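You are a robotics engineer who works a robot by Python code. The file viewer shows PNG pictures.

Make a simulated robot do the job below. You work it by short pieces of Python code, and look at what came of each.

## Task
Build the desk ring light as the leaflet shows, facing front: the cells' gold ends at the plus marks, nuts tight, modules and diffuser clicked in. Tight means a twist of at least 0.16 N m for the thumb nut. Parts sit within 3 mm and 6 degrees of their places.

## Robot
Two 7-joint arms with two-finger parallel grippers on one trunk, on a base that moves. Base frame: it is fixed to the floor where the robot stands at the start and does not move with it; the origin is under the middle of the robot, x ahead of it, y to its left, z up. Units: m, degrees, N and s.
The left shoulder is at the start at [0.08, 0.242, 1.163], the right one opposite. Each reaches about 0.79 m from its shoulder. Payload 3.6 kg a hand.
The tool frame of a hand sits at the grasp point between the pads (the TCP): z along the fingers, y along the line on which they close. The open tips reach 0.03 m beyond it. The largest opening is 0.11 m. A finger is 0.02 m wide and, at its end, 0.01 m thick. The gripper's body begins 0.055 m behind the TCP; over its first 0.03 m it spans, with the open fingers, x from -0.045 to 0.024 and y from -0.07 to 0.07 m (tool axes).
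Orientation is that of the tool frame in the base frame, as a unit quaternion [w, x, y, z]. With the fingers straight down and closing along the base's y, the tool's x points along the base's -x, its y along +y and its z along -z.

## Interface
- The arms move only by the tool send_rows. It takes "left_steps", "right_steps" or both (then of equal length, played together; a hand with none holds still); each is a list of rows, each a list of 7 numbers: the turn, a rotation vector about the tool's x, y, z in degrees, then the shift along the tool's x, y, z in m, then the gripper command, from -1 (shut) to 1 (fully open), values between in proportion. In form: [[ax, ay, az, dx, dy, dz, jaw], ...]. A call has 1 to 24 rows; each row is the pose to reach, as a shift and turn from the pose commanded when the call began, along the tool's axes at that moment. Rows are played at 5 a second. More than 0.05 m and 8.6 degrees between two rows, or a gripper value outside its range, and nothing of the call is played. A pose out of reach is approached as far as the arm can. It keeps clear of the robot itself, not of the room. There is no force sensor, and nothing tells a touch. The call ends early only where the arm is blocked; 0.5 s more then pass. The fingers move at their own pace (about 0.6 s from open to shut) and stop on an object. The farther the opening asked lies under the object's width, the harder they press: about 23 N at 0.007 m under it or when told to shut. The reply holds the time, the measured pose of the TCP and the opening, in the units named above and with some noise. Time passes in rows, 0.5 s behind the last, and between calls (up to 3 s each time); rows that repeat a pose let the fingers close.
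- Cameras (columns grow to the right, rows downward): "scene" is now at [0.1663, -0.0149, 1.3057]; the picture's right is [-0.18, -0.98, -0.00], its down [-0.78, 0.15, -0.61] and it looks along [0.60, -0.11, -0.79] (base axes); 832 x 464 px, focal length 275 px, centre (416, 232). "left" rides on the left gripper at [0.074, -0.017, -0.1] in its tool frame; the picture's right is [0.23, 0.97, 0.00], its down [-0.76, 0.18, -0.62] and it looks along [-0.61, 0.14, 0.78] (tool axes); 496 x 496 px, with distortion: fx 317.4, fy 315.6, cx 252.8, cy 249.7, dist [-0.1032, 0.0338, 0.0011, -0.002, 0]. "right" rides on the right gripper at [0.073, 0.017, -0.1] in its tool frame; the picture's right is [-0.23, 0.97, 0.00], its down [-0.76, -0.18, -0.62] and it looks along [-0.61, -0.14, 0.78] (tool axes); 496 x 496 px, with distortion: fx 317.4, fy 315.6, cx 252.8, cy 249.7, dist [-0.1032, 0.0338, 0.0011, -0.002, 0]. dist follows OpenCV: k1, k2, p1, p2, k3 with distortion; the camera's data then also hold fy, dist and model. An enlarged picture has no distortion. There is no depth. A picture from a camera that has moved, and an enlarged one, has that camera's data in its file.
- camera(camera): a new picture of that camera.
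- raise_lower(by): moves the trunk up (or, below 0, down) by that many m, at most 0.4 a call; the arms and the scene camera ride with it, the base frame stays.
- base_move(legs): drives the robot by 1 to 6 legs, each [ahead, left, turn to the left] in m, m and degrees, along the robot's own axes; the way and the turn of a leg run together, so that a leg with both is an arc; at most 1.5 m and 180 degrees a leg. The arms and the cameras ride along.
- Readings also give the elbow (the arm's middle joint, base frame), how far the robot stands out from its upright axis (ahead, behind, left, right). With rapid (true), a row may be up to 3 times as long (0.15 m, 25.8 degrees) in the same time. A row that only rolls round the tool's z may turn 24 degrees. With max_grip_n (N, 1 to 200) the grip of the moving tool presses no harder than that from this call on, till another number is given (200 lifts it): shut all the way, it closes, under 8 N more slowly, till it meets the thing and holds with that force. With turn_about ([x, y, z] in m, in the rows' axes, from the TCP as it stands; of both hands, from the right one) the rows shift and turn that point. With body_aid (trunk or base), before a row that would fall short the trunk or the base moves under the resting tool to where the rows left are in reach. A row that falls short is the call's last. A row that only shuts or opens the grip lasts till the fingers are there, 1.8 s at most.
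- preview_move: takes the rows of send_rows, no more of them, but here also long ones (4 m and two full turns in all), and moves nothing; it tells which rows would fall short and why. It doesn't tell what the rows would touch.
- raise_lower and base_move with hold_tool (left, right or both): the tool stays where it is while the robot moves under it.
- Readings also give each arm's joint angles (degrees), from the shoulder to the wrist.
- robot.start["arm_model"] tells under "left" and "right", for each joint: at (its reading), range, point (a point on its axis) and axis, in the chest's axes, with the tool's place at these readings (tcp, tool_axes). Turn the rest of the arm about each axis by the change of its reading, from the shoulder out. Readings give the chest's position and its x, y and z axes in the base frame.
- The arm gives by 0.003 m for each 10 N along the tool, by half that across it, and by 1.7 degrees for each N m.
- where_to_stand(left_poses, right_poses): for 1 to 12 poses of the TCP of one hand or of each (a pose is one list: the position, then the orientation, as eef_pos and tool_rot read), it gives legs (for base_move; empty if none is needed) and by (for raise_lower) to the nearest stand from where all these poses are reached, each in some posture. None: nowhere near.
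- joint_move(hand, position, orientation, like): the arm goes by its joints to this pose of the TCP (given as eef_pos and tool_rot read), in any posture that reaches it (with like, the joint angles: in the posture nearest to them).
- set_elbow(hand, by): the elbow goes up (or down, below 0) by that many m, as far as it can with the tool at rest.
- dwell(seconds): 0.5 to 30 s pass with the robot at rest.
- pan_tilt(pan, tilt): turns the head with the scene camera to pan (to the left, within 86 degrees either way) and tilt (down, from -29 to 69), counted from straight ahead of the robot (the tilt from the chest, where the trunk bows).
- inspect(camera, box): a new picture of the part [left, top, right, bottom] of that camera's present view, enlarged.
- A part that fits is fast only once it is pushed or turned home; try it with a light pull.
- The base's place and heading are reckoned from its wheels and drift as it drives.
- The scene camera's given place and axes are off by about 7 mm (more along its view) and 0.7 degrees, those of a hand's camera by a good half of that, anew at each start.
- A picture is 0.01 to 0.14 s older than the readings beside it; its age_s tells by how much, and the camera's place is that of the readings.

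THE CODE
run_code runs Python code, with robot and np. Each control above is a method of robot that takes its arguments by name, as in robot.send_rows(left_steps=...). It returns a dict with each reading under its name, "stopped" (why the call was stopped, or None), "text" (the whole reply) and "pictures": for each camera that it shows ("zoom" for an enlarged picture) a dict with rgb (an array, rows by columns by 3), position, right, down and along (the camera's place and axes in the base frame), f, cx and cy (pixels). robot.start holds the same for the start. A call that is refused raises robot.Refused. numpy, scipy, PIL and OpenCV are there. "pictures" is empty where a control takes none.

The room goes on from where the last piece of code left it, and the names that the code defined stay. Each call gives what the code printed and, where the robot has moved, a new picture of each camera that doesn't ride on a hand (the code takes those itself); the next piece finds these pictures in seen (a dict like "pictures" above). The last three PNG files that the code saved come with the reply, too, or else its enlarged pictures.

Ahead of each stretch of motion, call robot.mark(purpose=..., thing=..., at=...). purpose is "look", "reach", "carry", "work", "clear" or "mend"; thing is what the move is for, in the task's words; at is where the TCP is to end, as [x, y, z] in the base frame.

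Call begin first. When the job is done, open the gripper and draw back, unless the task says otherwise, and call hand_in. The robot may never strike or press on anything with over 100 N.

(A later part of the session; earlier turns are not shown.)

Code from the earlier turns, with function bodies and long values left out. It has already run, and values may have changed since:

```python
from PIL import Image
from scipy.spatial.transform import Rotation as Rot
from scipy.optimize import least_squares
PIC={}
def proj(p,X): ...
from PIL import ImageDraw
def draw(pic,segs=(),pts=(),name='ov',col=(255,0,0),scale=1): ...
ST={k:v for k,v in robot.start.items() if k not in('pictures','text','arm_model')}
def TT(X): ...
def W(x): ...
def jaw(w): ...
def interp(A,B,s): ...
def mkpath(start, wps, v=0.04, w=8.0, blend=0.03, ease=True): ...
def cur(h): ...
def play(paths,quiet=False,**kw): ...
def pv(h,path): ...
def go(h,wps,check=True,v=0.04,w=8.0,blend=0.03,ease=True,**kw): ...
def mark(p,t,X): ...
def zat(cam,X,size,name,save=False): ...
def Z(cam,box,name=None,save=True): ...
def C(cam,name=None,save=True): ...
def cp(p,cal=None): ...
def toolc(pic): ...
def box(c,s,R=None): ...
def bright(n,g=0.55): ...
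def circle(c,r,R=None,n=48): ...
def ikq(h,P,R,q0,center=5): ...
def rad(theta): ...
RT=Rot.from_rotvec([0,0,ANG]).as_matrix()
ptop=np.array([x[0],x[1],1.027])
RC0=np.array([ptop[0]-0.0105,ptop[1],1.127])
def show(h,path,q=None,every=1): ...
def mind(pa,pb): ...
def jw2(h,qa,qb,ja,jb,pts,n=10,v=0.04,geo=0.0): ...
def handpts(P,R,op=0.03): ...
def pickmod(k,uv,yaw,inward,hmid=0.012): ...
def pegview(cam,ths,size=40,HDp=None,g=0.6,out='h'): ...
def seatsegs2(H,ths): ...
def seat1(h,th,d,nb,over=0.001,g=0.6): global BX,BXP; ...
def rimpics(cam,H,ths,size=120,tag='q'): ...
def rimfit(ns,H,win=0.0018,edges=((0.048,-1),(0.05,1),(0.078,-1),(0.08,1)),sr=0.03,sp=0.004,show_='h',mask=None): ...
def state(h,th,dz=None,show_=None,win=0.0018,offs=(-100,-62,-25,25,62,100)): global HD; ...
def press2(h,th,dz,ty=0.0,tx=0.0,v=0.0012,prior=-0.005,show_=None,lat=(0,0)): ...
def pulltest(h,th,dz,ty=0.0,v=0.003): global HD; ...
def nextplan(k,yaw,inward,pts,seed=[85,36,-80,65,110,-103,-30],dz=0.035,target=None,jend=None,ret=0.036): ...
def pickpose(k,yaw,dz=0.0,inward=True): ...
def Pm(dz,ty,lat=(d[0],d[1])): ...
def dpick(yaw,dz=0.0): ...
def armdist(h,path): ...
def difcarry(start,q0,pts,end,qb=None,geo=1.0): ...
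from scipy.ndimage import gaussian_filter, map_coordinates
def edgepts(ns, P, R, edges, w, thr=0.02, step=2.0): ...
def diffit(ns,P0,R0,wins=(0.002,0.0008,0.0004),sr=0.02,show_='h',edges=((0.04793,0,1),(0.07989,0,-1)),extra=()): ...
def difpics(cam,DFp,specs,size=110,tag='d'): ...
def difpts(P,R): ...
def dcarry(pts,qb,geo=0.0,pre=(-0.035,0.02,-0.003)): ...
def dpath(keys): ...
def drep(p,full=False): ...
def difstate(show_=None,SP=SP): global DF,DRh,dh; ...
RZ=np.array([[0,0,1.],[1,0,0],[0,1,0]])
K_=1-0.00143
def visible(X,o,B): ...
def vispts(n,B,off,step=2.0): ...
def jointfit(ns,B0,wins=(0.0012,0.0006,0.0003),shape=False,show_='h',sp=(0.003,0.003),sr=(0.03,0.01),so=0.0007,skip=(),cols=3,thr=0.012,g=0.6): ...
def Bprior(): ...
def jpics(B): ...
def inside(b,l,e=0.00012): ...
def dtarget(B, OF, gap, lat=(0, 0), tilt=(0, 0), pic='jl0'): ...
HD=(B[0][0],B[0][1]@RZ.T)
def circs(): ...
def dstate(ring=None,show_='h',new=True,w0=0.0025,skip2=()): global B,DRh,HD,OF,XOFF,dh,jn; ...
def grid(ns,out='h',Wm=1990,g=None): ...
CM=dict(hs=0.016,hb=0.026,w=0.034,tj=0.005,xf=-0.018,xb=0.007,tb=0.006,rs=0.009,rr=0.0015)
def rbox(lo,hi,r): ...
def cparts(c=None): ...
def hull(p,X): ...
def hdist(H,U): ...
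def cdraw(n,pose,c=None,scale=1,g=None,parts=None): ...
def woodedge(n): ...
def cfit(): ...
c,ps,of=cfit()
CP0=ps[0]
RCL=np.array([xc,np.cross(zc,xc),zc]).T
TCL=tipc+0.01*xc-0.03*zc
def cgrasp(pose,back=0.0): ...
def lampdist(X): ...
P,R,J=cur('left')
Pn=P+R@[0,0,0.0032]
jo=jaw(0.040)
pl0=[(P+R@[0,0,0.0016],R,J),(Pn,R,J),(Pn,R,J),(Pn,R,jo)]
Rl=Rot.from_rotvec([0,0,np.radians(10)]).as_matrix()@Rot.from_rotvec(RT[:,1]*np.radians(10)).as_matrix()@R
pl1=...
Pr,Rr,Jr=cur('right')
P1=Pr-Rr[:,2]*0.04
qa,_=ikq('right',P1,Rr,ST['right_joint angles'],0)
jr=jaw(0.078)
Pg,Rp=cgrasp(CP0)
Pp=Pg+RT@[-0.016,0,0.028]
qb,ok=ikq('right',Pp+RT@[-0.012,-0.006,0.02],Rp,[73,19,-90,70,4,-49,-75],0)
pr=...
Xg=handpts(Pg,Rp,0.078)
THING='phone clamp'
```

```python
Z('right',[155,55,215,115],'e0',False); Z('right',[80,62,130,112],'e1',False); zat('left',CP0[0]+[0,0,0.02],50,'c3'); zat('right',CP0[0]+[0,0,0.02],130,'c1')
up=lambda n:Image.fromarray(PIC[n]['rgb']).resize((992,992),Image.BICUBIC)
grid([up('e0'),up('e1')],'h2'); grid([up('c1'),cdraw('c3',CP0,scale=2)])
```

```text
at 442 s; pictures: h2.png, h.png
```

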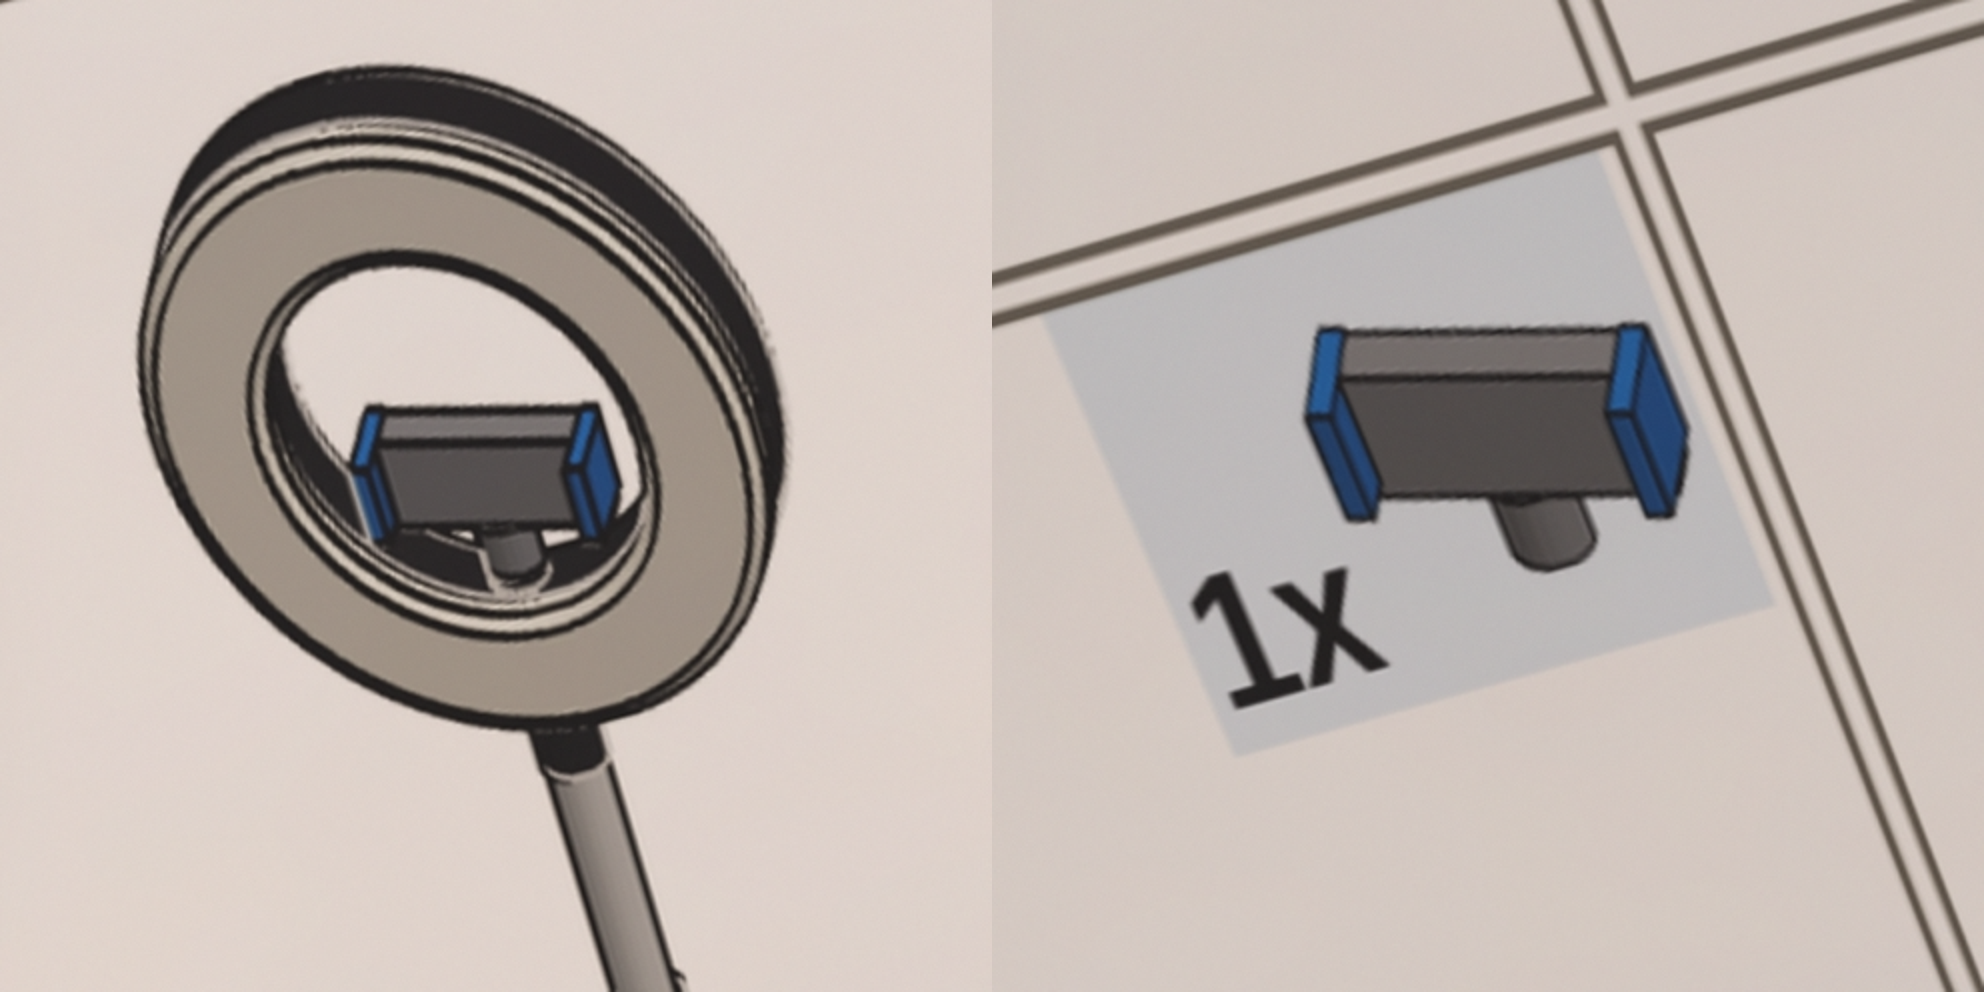

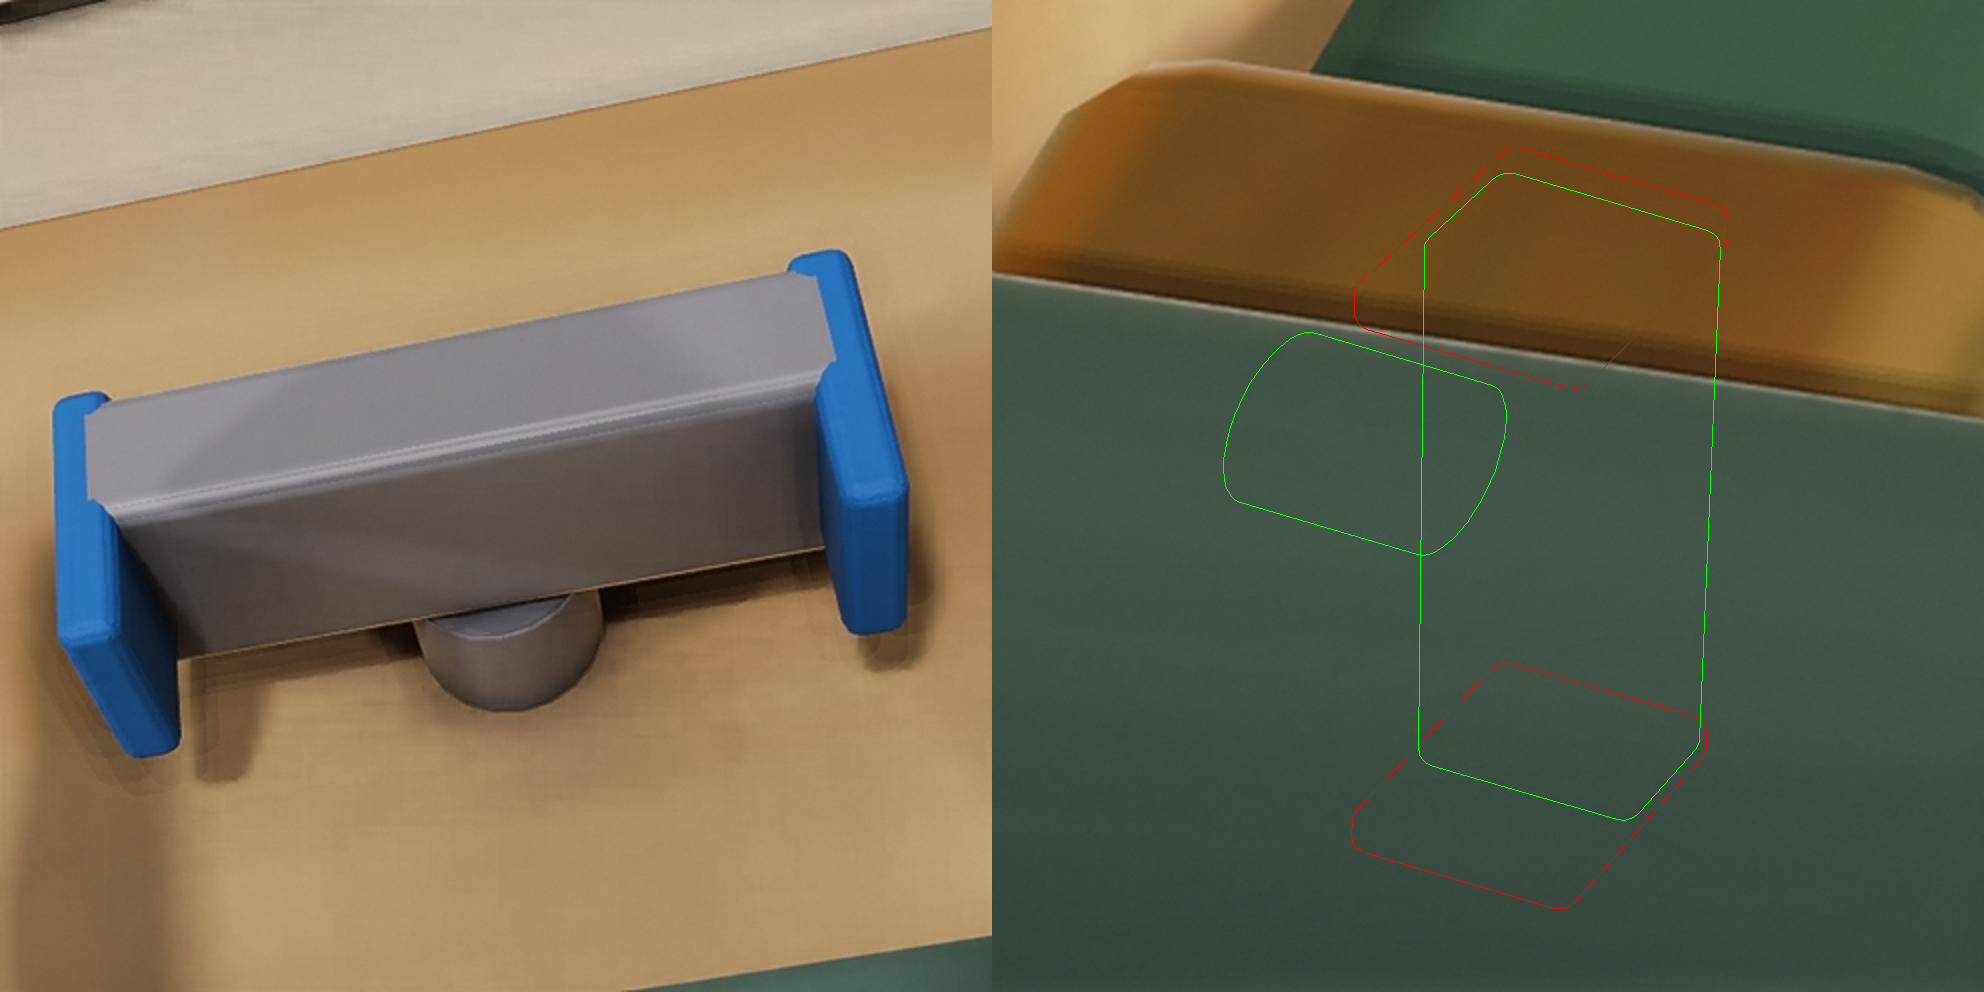

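```python
CM.update(bx0=-0.005,bx1=0.006,bz0=0.0145,bz1=0.0358,rb=0.0015)
def cparts(c=None):
    c=c or CM; a=np.arange(48)*np.pi/24
    return dict(jl=rbox([c['xf'],c['w']-c['tj'],c['hs']],[c['xb'],c['w'],c['hs']+c['hb']],c['rr']),jr=rbox([c['xf'],-c['w'],c['hs']],[c['xb'],-c['w']+c['tj'],c['hs']+c['hb']],c['rr']),
        bar=rbox([c['bx0'],-c['w']+0.0025,c['bz0']],[c['bx1'],c['w']-0.0025,c['bz1']],c['rb']),sock=np.vstack([np.c_[c['rs']*np.cos(a),c['rs']*np.sin(a),0*a+z] for z in(0,0.013)]))
def cedges(n,pose,c,w,thr=0.012,parts=None,step=5):
    p=cp(n); im=PIC[n]['rgb'].astype(float); Gs=[gaussian_filter(np.log(im[...,k]+15),1.0) for k in range(3)]; gr=gaussian_filter(((im[...,1]-im[...,0])/(im[...,1]+8))*(im[...,1]>im[...,2]),1.0)
    Hs={k:hull(p,pose[0]+X@pose[1].T) for k,X in cparts(c).items()}; out={}; wp=max(2.0,w*p['f']/np.linalg.norm(pose[0]-p['position'])); Hh,Ww=gr.shape
    for k,H in Hs.items():
        if parts and k not in parts: continue
        Hc=np.vstack([H,H[:1]]); s=np.r_[0,np.cumsum(np.linalg.norm(np.diff(Hc,axis=0),axis=1))]; ss=np.arange(0,s[-1],step); f=lambda t:np.c_[np.interp(t%s[-1],s,Hc[:,0]),np.interp(t%s[-1],s,Hc[:,1])]
        U=f(ss); T=f(ss+1)-f(ss-1); T/=np.linalg.norm(T,axis=1)[:,None]; N=np.c_[T[:,1],-T[:,0]]
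        ok=np.all([hdist(H2,U)>wp+1 for k2,H2 in Hs.items() if k2!=k],axis=0); L=[]
        for u,nr in zip(U[ok],N[ok]):
            t=np.linspace(-wp,wp,31); V=u+np.outer(t,nr)
            if (V<2).any() or (V[:,0]>Ww-3).any() or (V[:,1]>Hh-3).any() or map_coordinates(gr,(u+np.outer(t*1.5,nr)).T[::-1],order=1,mode='nearest').max()>0.15: continue
            df=np.sqrt(sum(np.gradient(map_coordinates(gg,V.T[::-1],order=3,prefilter=False))**2 for gg in Gs)/3)/(t[1]-t[0])
            pk=[i for i in range(1,30) if df[i]>thr and df[i]>=df[i-1] and df[i]>=df[i+1]]
            if pk: L.append(V[max(pk,key=lambda i:np.sqrt(df[i])*np.exp(-(t[i]/wp)**2))])
        if L: out[k]=np.array(L)
    return out
def cshape(poses,keys,wins=(0.001,0.0005,0.0003)):
    ns=list(poses); x=np.r_[[CM[k] for k in keys],np.zeros(4*len(ns))]; x0=x.copy(); K=len(keys)
    def un(x):
        c=dict(CM); c.update(zip(keys,x[:K])); return c,{n:(poses[n][0]+x[K+4*j:K+4*j+3],poses[n][1]@Rot.from_rotvec([0,0,x[K+4*j+3]]).as_matrix()) for j,n in enumerate(ns)}
    for w in wins:
        c,ps_=un(x); E={n:cedges(n,ps_[n],c,w) for n in ns}
        def res(x):
            c,ps_=un(x); pt=cparts(c); r=[hdist(hull(cp(n),ps_[n][0]+pt[k]@ps_[n][1].T),U)/0.5 for n in ns for k,U in E[n].items()]
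            return np.r_[np.concatenate(r),np.tile(np.r_[(x[:K]-x0[:K])/0.002,x[K:]/np.tile([0.001,0.001,0.001,0.01],len(ns))]/4,30)]
        s=least_squares(res,x,x_scale=0.001,loss='cauchy',f_scale=1.5); x=s.x
    c,ps_=un(x); print({k:round(float(v)*1000,2) for k,v in c.items()},(x[K:].reshape(-1,4)*1000).round(1).tolist(),np.median(np.abs(s.fun[:-30*len(x)])).round(2)); return c,ps_
poses={'c1':(CP0[0]+RT@[-0.0007,0.0008,-0.0002],CP0[1]),'cl1':(ps[0][0]+of[0],ps[0][1]),'cl2':(ps[0][0]+of[1],ps[0][1]),'clampR':(ps[1][0]+of[4],ps[1][1]),'clampS':(ps[1][0]+of[5],ps[1][1])}
c,ps_=cshape(poses,['hs','hb','w','tj','xf','xb','rs','rr','bx0','bx1','bz0','bz1'])
grid([cdraw('c1',ps_['c1'],c,2),cdraw('clampR',ps_['clampR'],c,2),cdraw('cl1',ps_['cl1'],c),cdraw('clampS',ps_['clampS'],c)])
```

```text
{'hs': 15.86, 'hb': 19.88, 'w': 30.96, 'tj': 4.92, 'xf': -15.94, 'xb': 6.97, 'tb': 6.0, 'rs': 7.99, 'rr': 1.54, 'bx0': -5.94, 'bx1': 6.03, 'bz0': 13.59, 'bz1': 35.39, 'rb': 1.5} [[0.3, -0.1, 0.3, 0.4], [0.2, -0.0, -0.1, 0.0], [-0.1, 0.1, 0.2, -3.2], [0.3, -0.3, 0.2, -0.9], [0.3, -0.1, -0.2, -1.4]] 0.28
at 442 s; pictures: h.png
```

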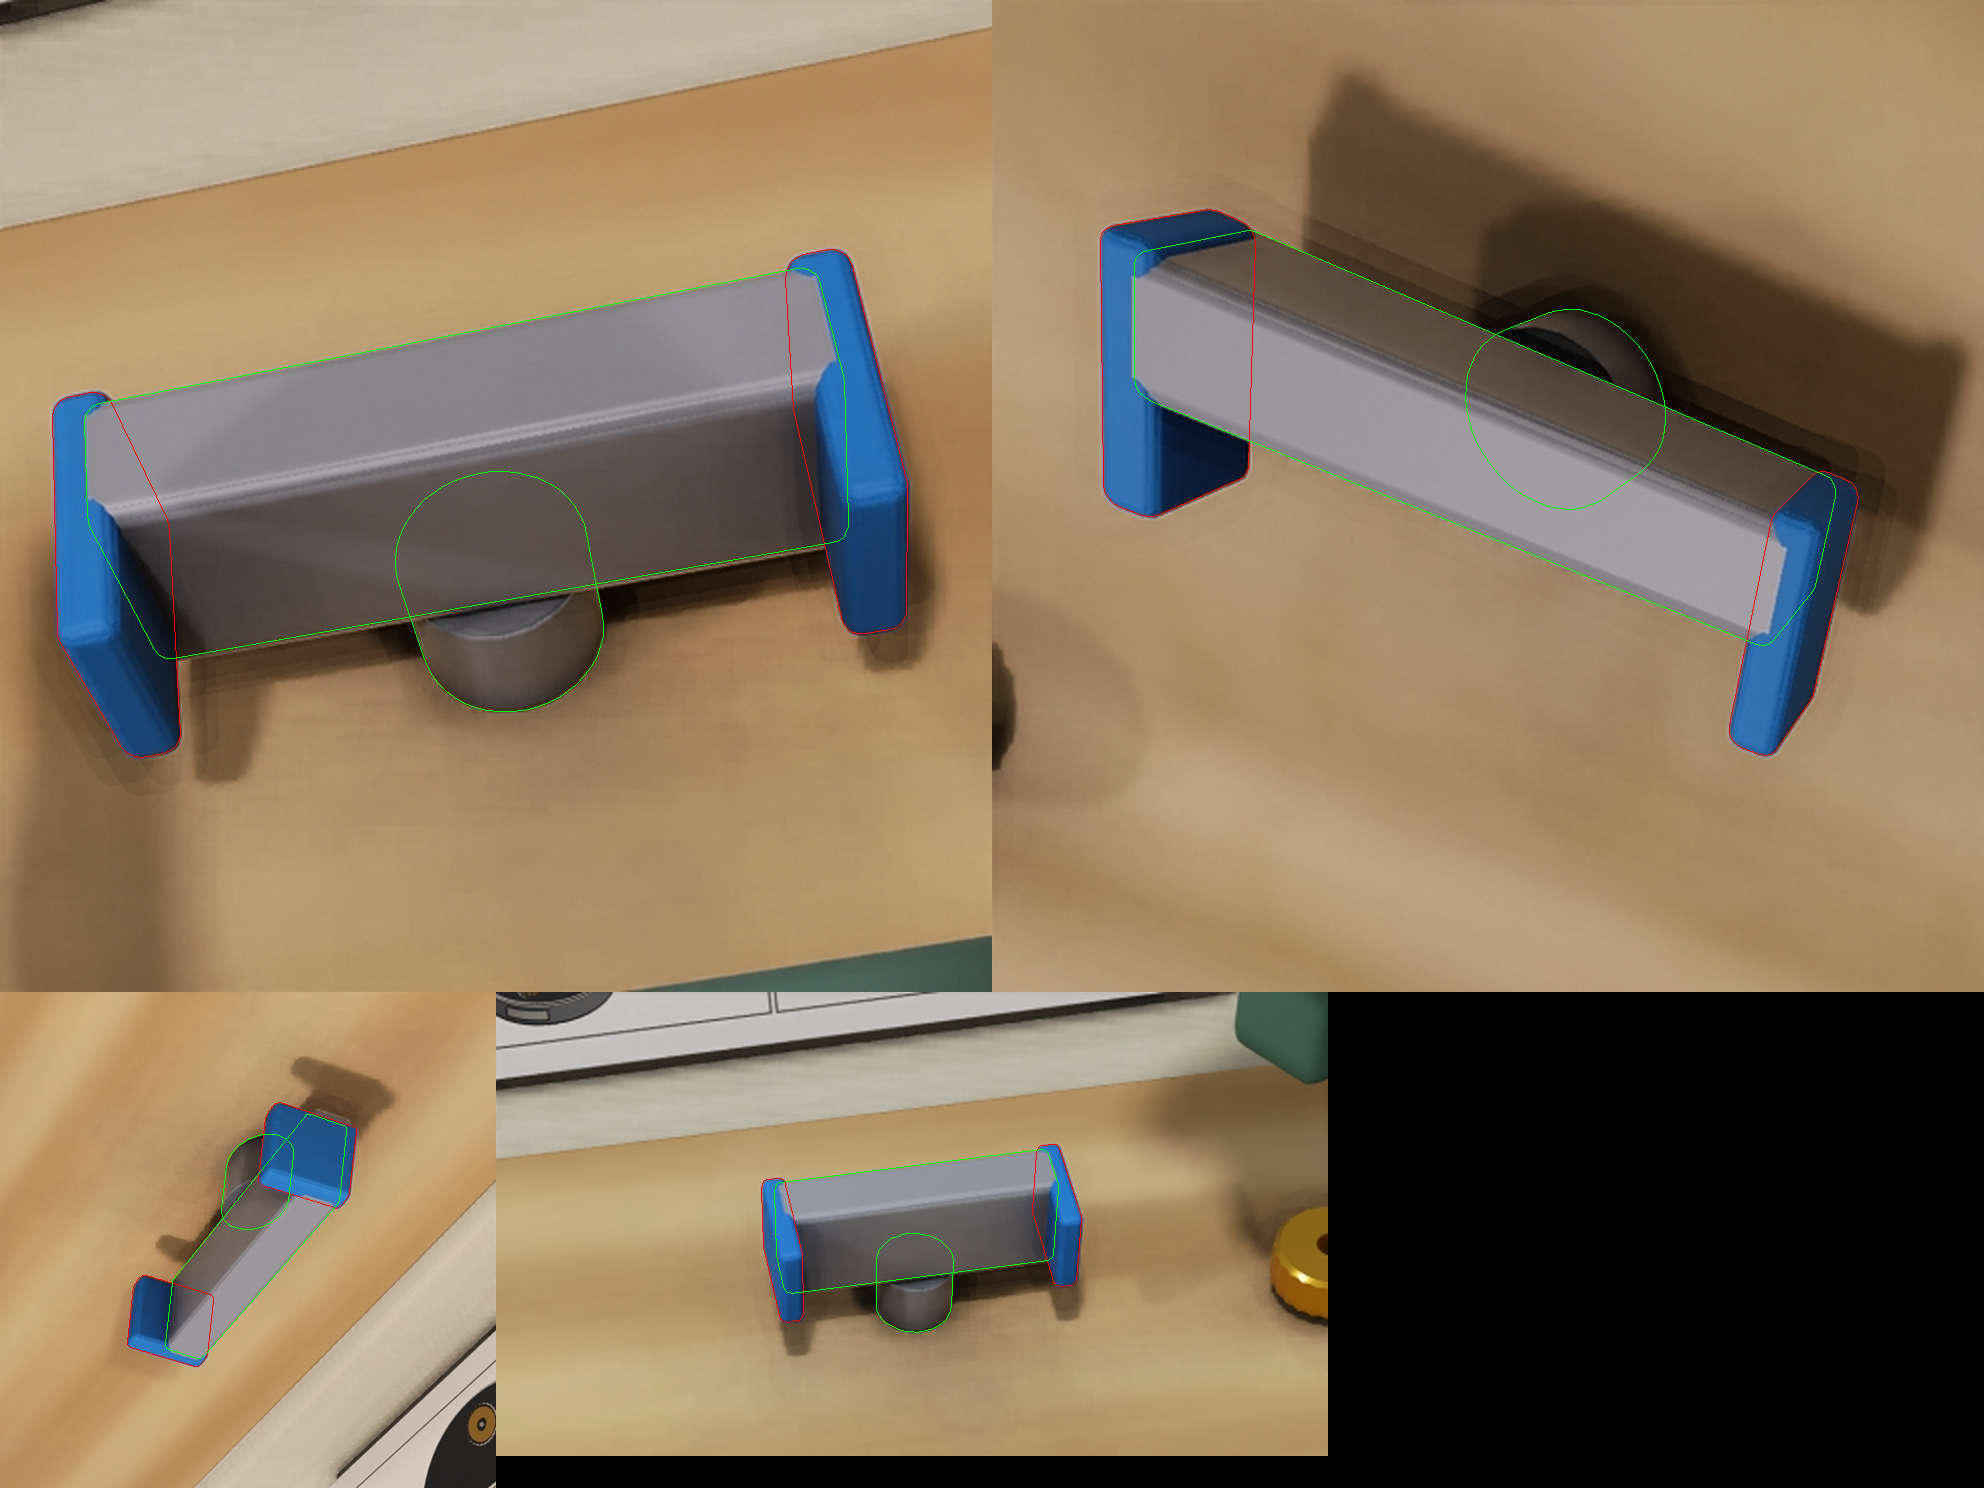

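```python
CM.update(hs=0.0159,hb=0.020,w=0.031,tj=0.005,xf=-0.016,xb=0.007,rs=0.008,rr=0.0015,bx0=-0.006,bx1=0.006,bz0=0.013,bz1=0.036,rb=0.0024)
def cpose(ns,pose,wins=(0.0012,0.0006,0.0003),sr=(0.02,0.02,0.02),sp=0.003,parts=None):
    x=np.zeros(6); pt=cparts()
    un=lambda x:(pose[0]+x[:3],pose[1]@Rot.from_rotvec(x[3:]).as_matrix())
    for w in wins:
        E={n:cedges(n,un(x),CM,w,parts=parts) for n in ns}
        def res(x):
            P,R=un(x); r=[hdist(hull(cp(n),P+pt[k]@R.T),U)/0.5 for n in ns for k,U in E[n].items()]
            return np.r_[np.concatenate(r),np.tile(np.r_[x[:3]/sp,x[3:]/np.array(sr)]/4,30)]
        s=least_squares(res,x,x_scale=0.001,loss='cauchy',f_scale=1.5); x=s.x
    P,R=un(x); Pt,Rt=toolc(ns[0]); print('clamp n',{k:len(v) for k,v in E[ns[0]].items()},'med',np.median(np.abs(s.fun[:-180])).round(2),'table',TT(P).round(4),np.degrees(Rot.from_matrix(RT.T@R).as_rotvec()).round(2),
        'TCP in clamp',((Pt-P)@R*1000).round(2),np.degrees(Rot.from_matrix(R.T@Rt@RCL.T).as_rotvec()).round(2)); return P,R
CP=cpose(['c1'],ps_['c1'],sr=(0.001,0.001,0.02))
Pt,Rt=toolc('c1'); Pg2,Rg2=cgrasp(CP); P,R,J=cur('right'); Pc=P+(Pg2-Pt); Rc2=Rg2@Rt.T@R
mark('reach','phone clamp',Pc)
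go('right',[(Pc,Rc2,jaw(0.073))],v=0.008)
zat('right',CP[0]+[0,0,0.02],190,'c1'); CP=cpose(['c1'],CP,wins=(0.002,0.001,0.0004),sr=(0.001,0.001,0.02)); print(TCL*1000); grid([cdraw('c1',CP,scale=2)])
```

```text
clamp n {'jl': 57, 'jr': 59, 'bar': 111, 'sock': 32} med 0.24 table [ 0.1921 -0.1066  0.8121] [ 0.04  0.01 -0.23] TCP in clamp [-38.73   1.03  76.2 ] [-0.07  0.07  0.08]
right t 444.0 tcp [ 0.1704 -0.1069  0.8585] err mm [-1.1  1.5  1.1] deg [-0.11  0.12  0.18] open 0.0741 q [ 76  10 -95  52   0 -38 -72] chest [0.0927, -0.074, 1.1676]
clamp n {'jl': 47, 'jr': 49, 'bar': 80, 'sock': 26} med 0.26 table [ 0.1924 -0.1079  0.8119] [ 0.05  0.02 -0.31] TCP in clamp [-21.72   1.12  47.47] [-0.16  0.06  0.06]
[-21.7706   0.      46.6575]
at 444 s; pictures: scene, h.png
```

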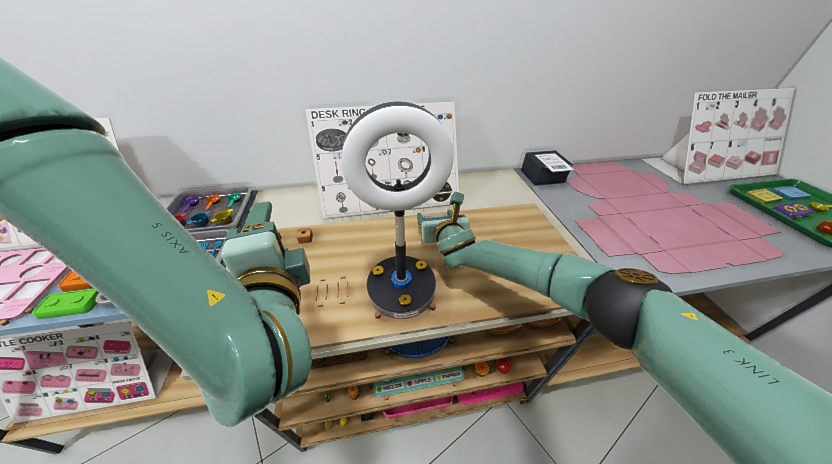

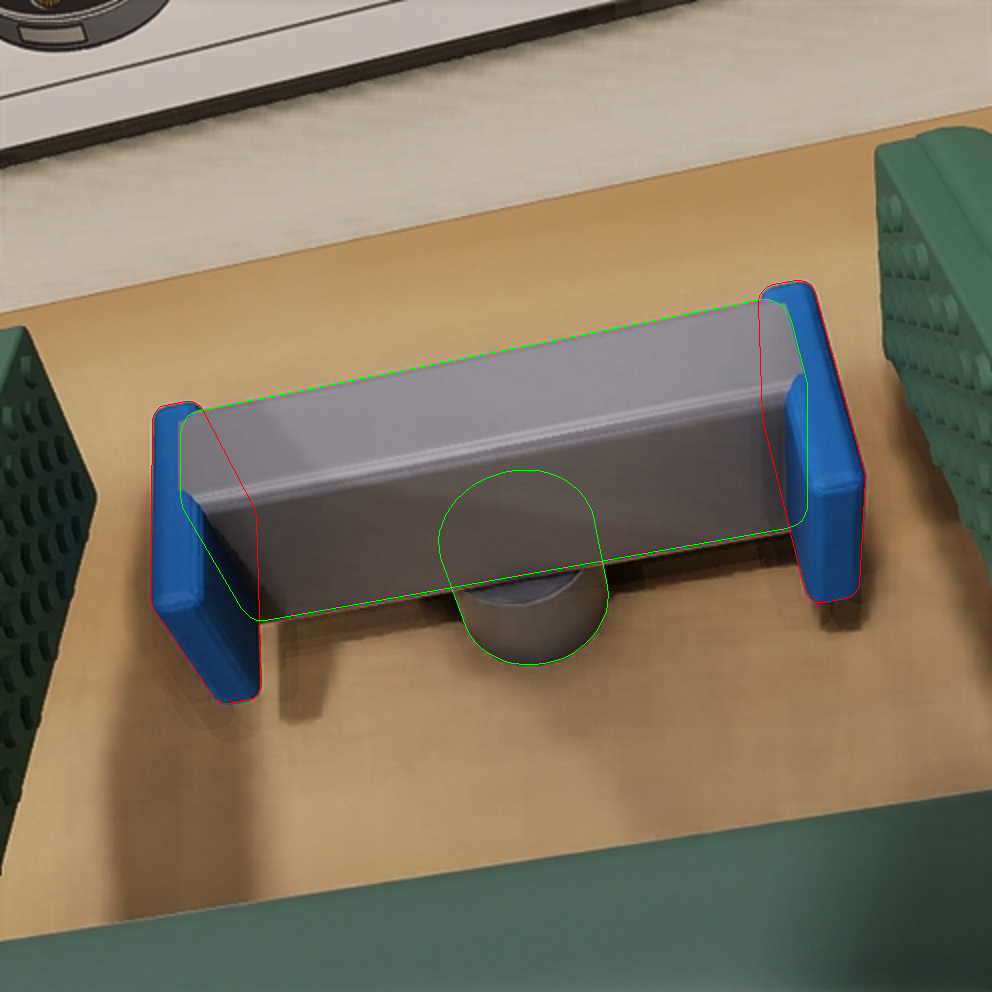

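```python
Pt,Rt=toolc('c1'); Pg2,Rg2=cgrasp(CP); P,R,J=cur('right'); Pc=P+(Pg2-Pt)
play({'right':[(Pc,R,jaw(0.069)),(Pc,R,jaw(0.069)),(Pc,R,-1.0),(Pc,R,-1.0)]})
zat('right',CP[0]+[0,0,0.02],190,'c1'); CP=cpose(['c1'],CP,wins=(0.0015,0.0008,0.0004),sr=(0.005,0.01,0.02)); grid([cdraw('c1',CP,scale=2)])
Pt,Rt=toolc('c1'); ch=((CP[0]-Pt)@Rt,Rt.T@CP[1])
```

```text
right t 445.2 tcp [ 0.171  -0.1072  0.8582] err mm [-0.4  2.3  1.6] deg [-0.1   0.03  0.19] open 0.0612 q [ 76  10 -95  51   0 -38 -72] chest [0.0925, -0.0739, 1.1676]
clamp n {'jl': 35, 'jr': 29, 'bar': 90, 'sock': 26} med 0.32 table [ 0.1928 -0.1072  0.8119] [ 0.32 -0.06 -0.14] TCP in clamp [-21.42   0.07  46.53] [-0.39  0.05  0.01]
at 445 s; pictures: scene, h.png
```

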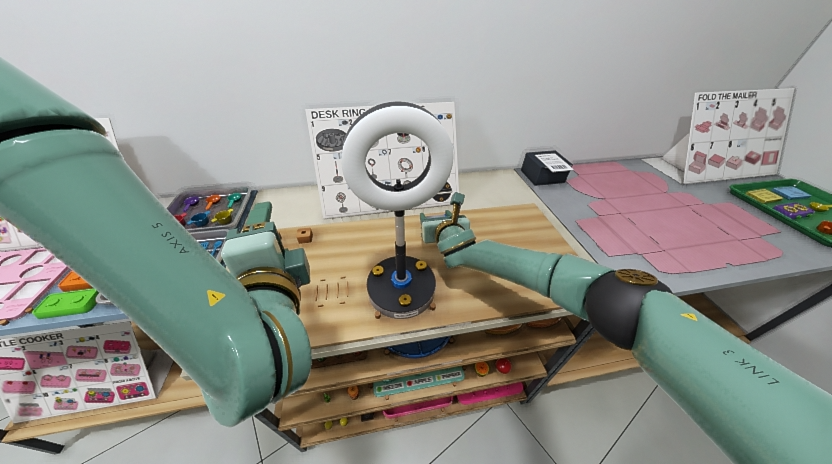

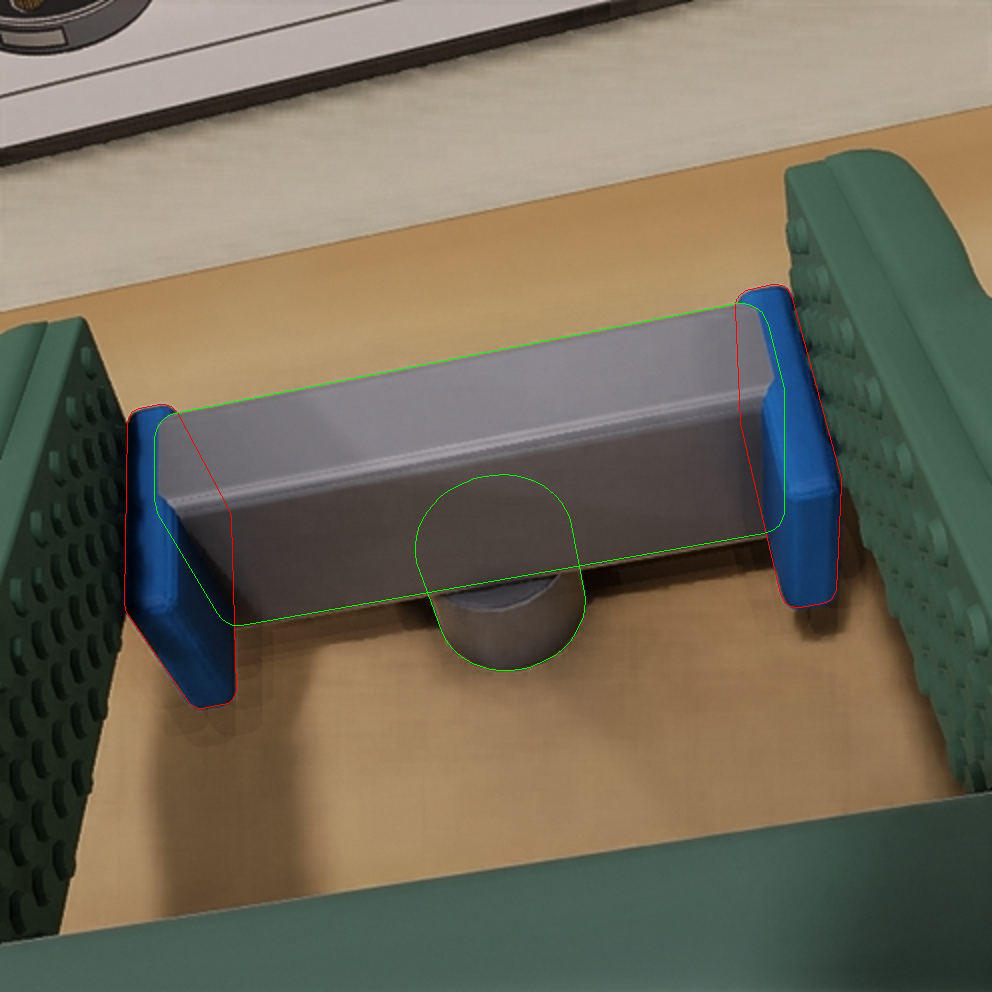

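```python
def ringfit(ns,H,wins=(0.002,0.0008,0.0004),show_=None,skip=(),sr=0.03):
    # ring with the diffuser on it, as one body
    x=np.zeros(5); G={}
    for n in ns:
        im=PIC[n]['rgb'].astype(float); G[n]=([gaussian_filter(np.log(im[...,c]+15),1.0) for c in range(3)],gaussian_filter(((im[...,1]-im[...,0])/(im[...,1]+8)),1.0))
    un=lambda x:(H[0]+x[:3],H[1]@RZ@Rot.from_rotvec([x[3],x[4],0]).as_matrix()); Cc=np.array(circs()); z3=np.zeros(3)
    for w in wins:
        b=un(x); OB={}
        for n in ns:
            Gs,gr=G[n]; Hh,Ww=gr.shape; L=[]
            for ci,a,u,nr,sc in vispts(n,[b,b],z3):
                if ci not in(4,5,6,7,8,11) or ci in skip: continue
                wp=max(w*sc,2.0); t=np.linspace(-wp,wp,31); U=u+np.outer(t,nr)
                if (U<1).any() or (U[:,0]>Ww-2).any() or (U[:,1]>Hh-2).any() or map_coordinates(gr,U.T[::-1],order=1).max()>0.12: continue
                df=np.sqrt(sum(np.gradient(map_coordinates(gg,U.T[::-1],order=3,prefilter=False))**2 for gg in Gs)/3)/(t[1]-t[0])
                pk=[i for i in range(1,30) if df[i]>0.012 and df[i]>=df[i-1] and df[i]>=df[i+1]]
                if pk: i=max(pk,key=lambda i:np.sqrt(df[i])*np.exp(-(t[i]/wp)**2)); L.append((ci,a,U[i],nr,sc,min(df[i]/0.05,1)))
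            if L: OB[n]=[np.array([l[k] for l in L]) for k in range(6)]
        def res(x):
            b=un(x); out=[]
            for n,(ci,a,U,nr,sc,wt) in OB.items():
                l=np.c_[Cc[ci,1]*K_*np.cos(a),Cc[ci,1]*K_*np.sin(a),Cc[ci,2]]; out.append(wt*((proj(cp(n),b[0]+l@b[1].T)-U)*nr).sum(1)/np.hypot(sc*0.00008,0.4))
            return np.r_[np.concatenate(out),np.tile(np.r_[x[:3]/0.004,x[3:]/sr]/4,30)]
        s=least_squares(res,x,x_scale=0.001,loss='cauchy',f_scale=1.5); x=s.x
    b=un(x); H2=(b[0],b[1]@RZ.T); N=len(s.fun)-150
    print('ringfit n',N,'med',np.median(np.abs(s.fun[:N])).round(2),'ring',((TT(H2[0])-RC0)*1000).round(2),np.degrees(Rot.from_matrix(RT.T@H2[1]).as_rotvec()).round(2))
    if show_:
        ims=[]
        for n in ns:
            PIC['tmp']=dict(PIC[n]); PIC['tmp']['rgb']=bright(n,0.6); im=draw('tmp',pegsegs(H2),name=None); dr=ImageDraw.Draw(im)
            for ci,a,u,nr,sc in vispts(n,[b,b],z3,0.5): dr.point(tuple(u.round()),fill=(0,0,255))
            if n in OB:
                for u in OB[n][2]: dr.ellipse([u[0]-1,u[1]-1,u[0]+1,u[1]+1],fill=(0,255,0))
            ims.append(im)
        grid(ims,show_)
    return H2
PG=dict(x=0.0105,y=0.0,z0=-0.045,z1=-0.0345,a=0.007,r=0.008)
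def pegsegs(H,g=None):
    g=g or PG; P,R=H; return box(P+R@[g['x'],g['y'],(g['z0']+g['z1'])/2],[g['a'],g['a'],g['z1']-g['z0']],R)+circle(P+R@[g['x'],g['y'],g['z0']],g['r'],R)
H0=(W(RC0+[-0.001,0.0005,0.0012]),RT.copy())
zat('scene',H0[0]+[0,0,0.045],72,'s1'); zat('scene',H0[0]-[0,0,0.04],72,'s2'); zat('scene',H0[0]+RT@[0.0105,0,-0.04],24,'s3')
HS=ringfit(['s1','s2','s3'],H0,wins=(0.003,0.0012,0.0005),show_='h')
SEAT=(HS[0]+RT@[0.0008+0.0105,0,-0.045],RT)
def chand(pose): R=pose[1]@ch[1].T; return pose[0]-R@ch[0],R
def clpts(P,R): X=np.vstack([v[::7] for v in cparts().values()]); return P+(ch[0]+X@ch[1].T)@R.T
Pf,Rf=chand((SEAT[0]+RT@[-0.042,0,0.0165],RT)); P,R,_=cur('right'); print(TT(Pf))
pr=mkpath(cur('right'),[(P+[0,0,0.018],R,-1.0,0.012),(W([0.12,-0.15,0.94]),R,-1.0),(W([-0.045,-0.185,1.07]),Rf,-1.0),(W([-0.092,-0.10,1.135]),Rf,-1.0),(Pf+RT@[-0.012,0,0],Rf,-1.0,0.028),(Pf,Rf,-1.0,0.01)],v=0.038,blend=0.05,ease=False)
show('right',pr,every=2); print(len(pr),pv('right',pr)); print(armdist('right',pr)); print([round(1000*lampdist(handpts(P,R,0.062))) for P,R,j in pr]); print([round(1000*lampdist(clpts(P,R))) for P,R,j in pr]); print(mind([cur('left')],pr))
```

```text
ringfit n 841 med 0.3 ring [-0.54  0.57  1.29] [-0.   -0.04 -0.09]
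[-0.0699  0.014   1.1463]
0 [ 0.171 -0.11   0.868] z [ 0.94 -0.01 -0.34] op 0.0 lamp 23 low 0.845 [ 76  11 -95  53   2 -39 -73] 
2 [ 0.14  -0.134  0.914] z [ 0.94 -0.01 -0.34] op 0.0 lamp 49 low 0.89 [ 80  23 -94  74  11 -48 -76] 
4 [ 0.091 -0.156  0.963] z [ 0.94 -0.01 -0.34] op 0.0 lamp 51 low 0.939 [ 84  35 -93  94  19 -58 -77] 
6 [ 0.034 -0.168  1.008] z [ 0.94 -0.   -0.34] op 0.0 lamp 52 low 0.984 [ 87  45 -91 112  26 -68 -77] 
8 [-0.023 -0.178  1.053] z [ 0.94 -0.   -0.34] op 0.0 lamp 61 low 1.029 [ 90  54 -89 127  34 -76 -77] 
10 [-0.066 -0.146  1.099] z [ 0.94 -0.   -0.34] op 0.0 lamp 73 low 1.076 [ 96  52 -86 137  48 -92 -70] 
12 [-0.087 -0.091  1.131] z [ 0.94 -0.   -0.34] op 0.0 lamp 33 low 1.107 [ 100   40  -83  140   62 -111  -58] 
14 [-0.086 -0.036  1.141] z [ 0.94 -0.   -0.34] op 0.0 lamp 29 low 1.117 [ 103   28  -84  135   70 -122  -49] 
16 [-0.08   0.013  1.146] z [ 0.94 -0.   -0.34] op 0.0 lamp 35 low 1.122 [ 104   17  -84  129   74 -127  -43] 
17 [-0.07   0.014  1.146] z [ 0.94 -0.   -0.34] op 0.0 lamp 30 low 1.122 [ 104   17  -84  127   71 -125  -46] 
18 every row is in reach
[36, 57, 73, 71, 76, 87, 106, 128, 152, 170, 179, 186, 188, 187, 184, 179, 171, 164]
[23, 28, 49, 54, 51, 55, 52, 51, 61, 70, 43, 25, 29, 33, 31, 27, 23, 13]
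[131, 126, 122, 122, 126, 134, 125, 111, 102, 84, 57, 36, 33, 33, 31, 30, 30, 23]
[231, 231, 238, 245, 247, 248, 245, 243, 242, 234, 207, 178, 151, 127, 102, 79, 62, 61]
at 445 s; pictures: scene, h.png
```

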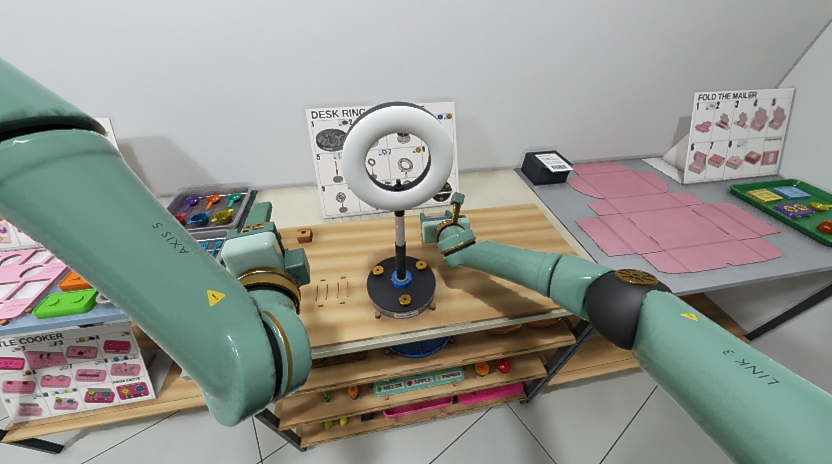

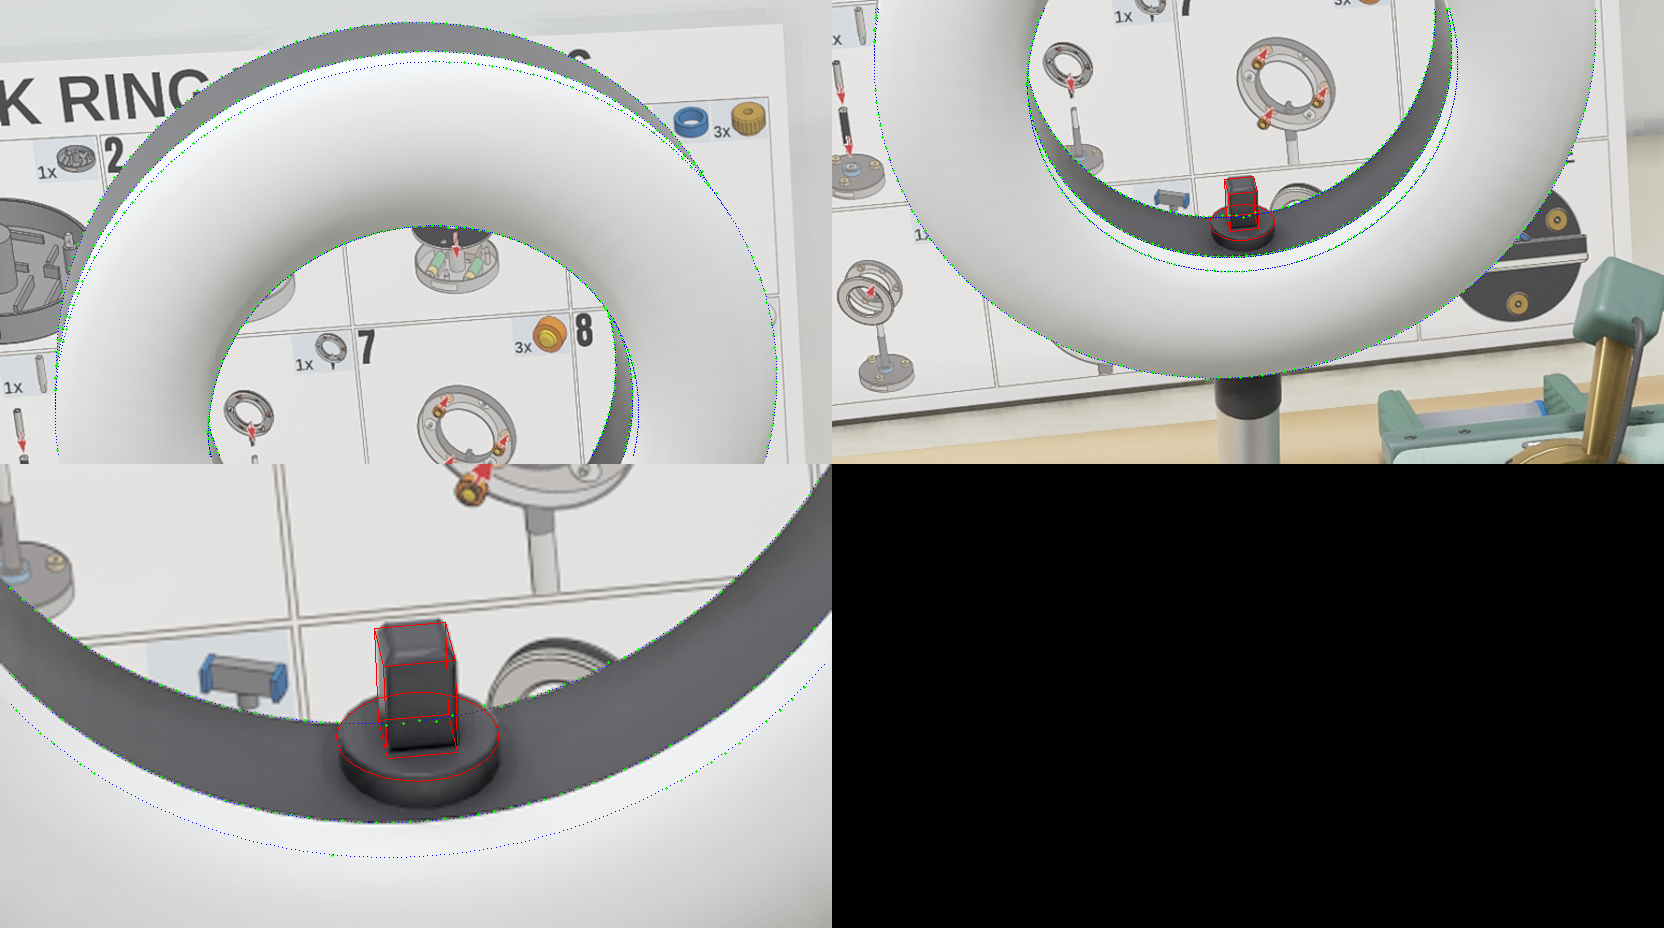

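```python
mark('carry','phone clamp',chand(SEAT)[0])
play({'right':pr})
def clstate(H,show_='h',wins=(0.0025,0.001,0.0004),parts=None,fitclamp=True):
    global HD,CP,ch
    Pt,Rt=toolc(C('right','f0',False)); C0=(Pt+Rt@ch[0],Rt@ch[1])
    zat('right',C0[0]+[0,0,0.018],190,'c1'); ns=['c1']
    for k,(th,r) in enumerate([(0,0.056),(60,0.058),(300,0.058),(120,0.05),(240,0.05),(180,0.046)]):
        zat('right',H[0]+H[1]@(rad(th)*r+[0.002,0,0]),150,f'rr{k}'); ns.append(f'rr{k}')
    Pt,Rt=toolc('c1'); C0=(Pt+Rt@ch[0],Rt@ch[1])
    HD=ringfit(ns[1:],H,wins=wins,show_=show_); CP=cpose(['c1'],C0,wins=(0.0006,0.0003),sr=(0.004,0.01,0.004),sp=0.0005,parts=parts) if fitclamp else C0
    l=(CP[0]-HD[0])@HD[1]-[PG['x'],PG['y'],PG['z0']]; print('socket - seat (back,left,up) mm',(l*1000).round(2),'rel rot',np.degrees(Rot.from_matrix(HD[1].T@CP[1]).as_rotvec()).round(2)); return l
l=clstate((HS[0]+RT@[0.0005,0,0],HS[1]))
zat('right',HD[0]+HD[1]@[0.0105,0,-0.04],70,'c2')
PIC['tmp']=dict(PIC['c2']); PIC['tmp']['rgb']=bright('c2',0.5)
grid([cdraw('c1',CP,scale=2,g=0.7),draw('tmp',pegsegs(HD),name=None,scale=2)],'h2')
```

```text
right t 449.4 tcp [-0.0713  0.0142  1.1474] err mm [-1.3  0.2  1.1] deg [-0.18  0.09  0.13] open 0.0612 q [ 106   17  -86  127   72 -123  -46] chest [0.0916, -0.0738, 1.169]
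ringfit n 628 med 0.28 ring [1.16 0.12 0.99] [-0.   -0.1  -0.05]
clamp n {'jl': 33, 'jr': 29, 'bar': 91, 'sock': 10} med 0.44 table [-0.0508  0.0145  1.1006] [-0.04  1.83  0.26] TCP in clamp [-22.13   0.15  45.94] [-0.57 -1.64 -0.04]
socket - seat (back,left,up) mm [-45.24   0.99  17.63] rel rot [-0.04  1.93  0.31]
at 449 s; pictures: scene, h.png, h2.png
```

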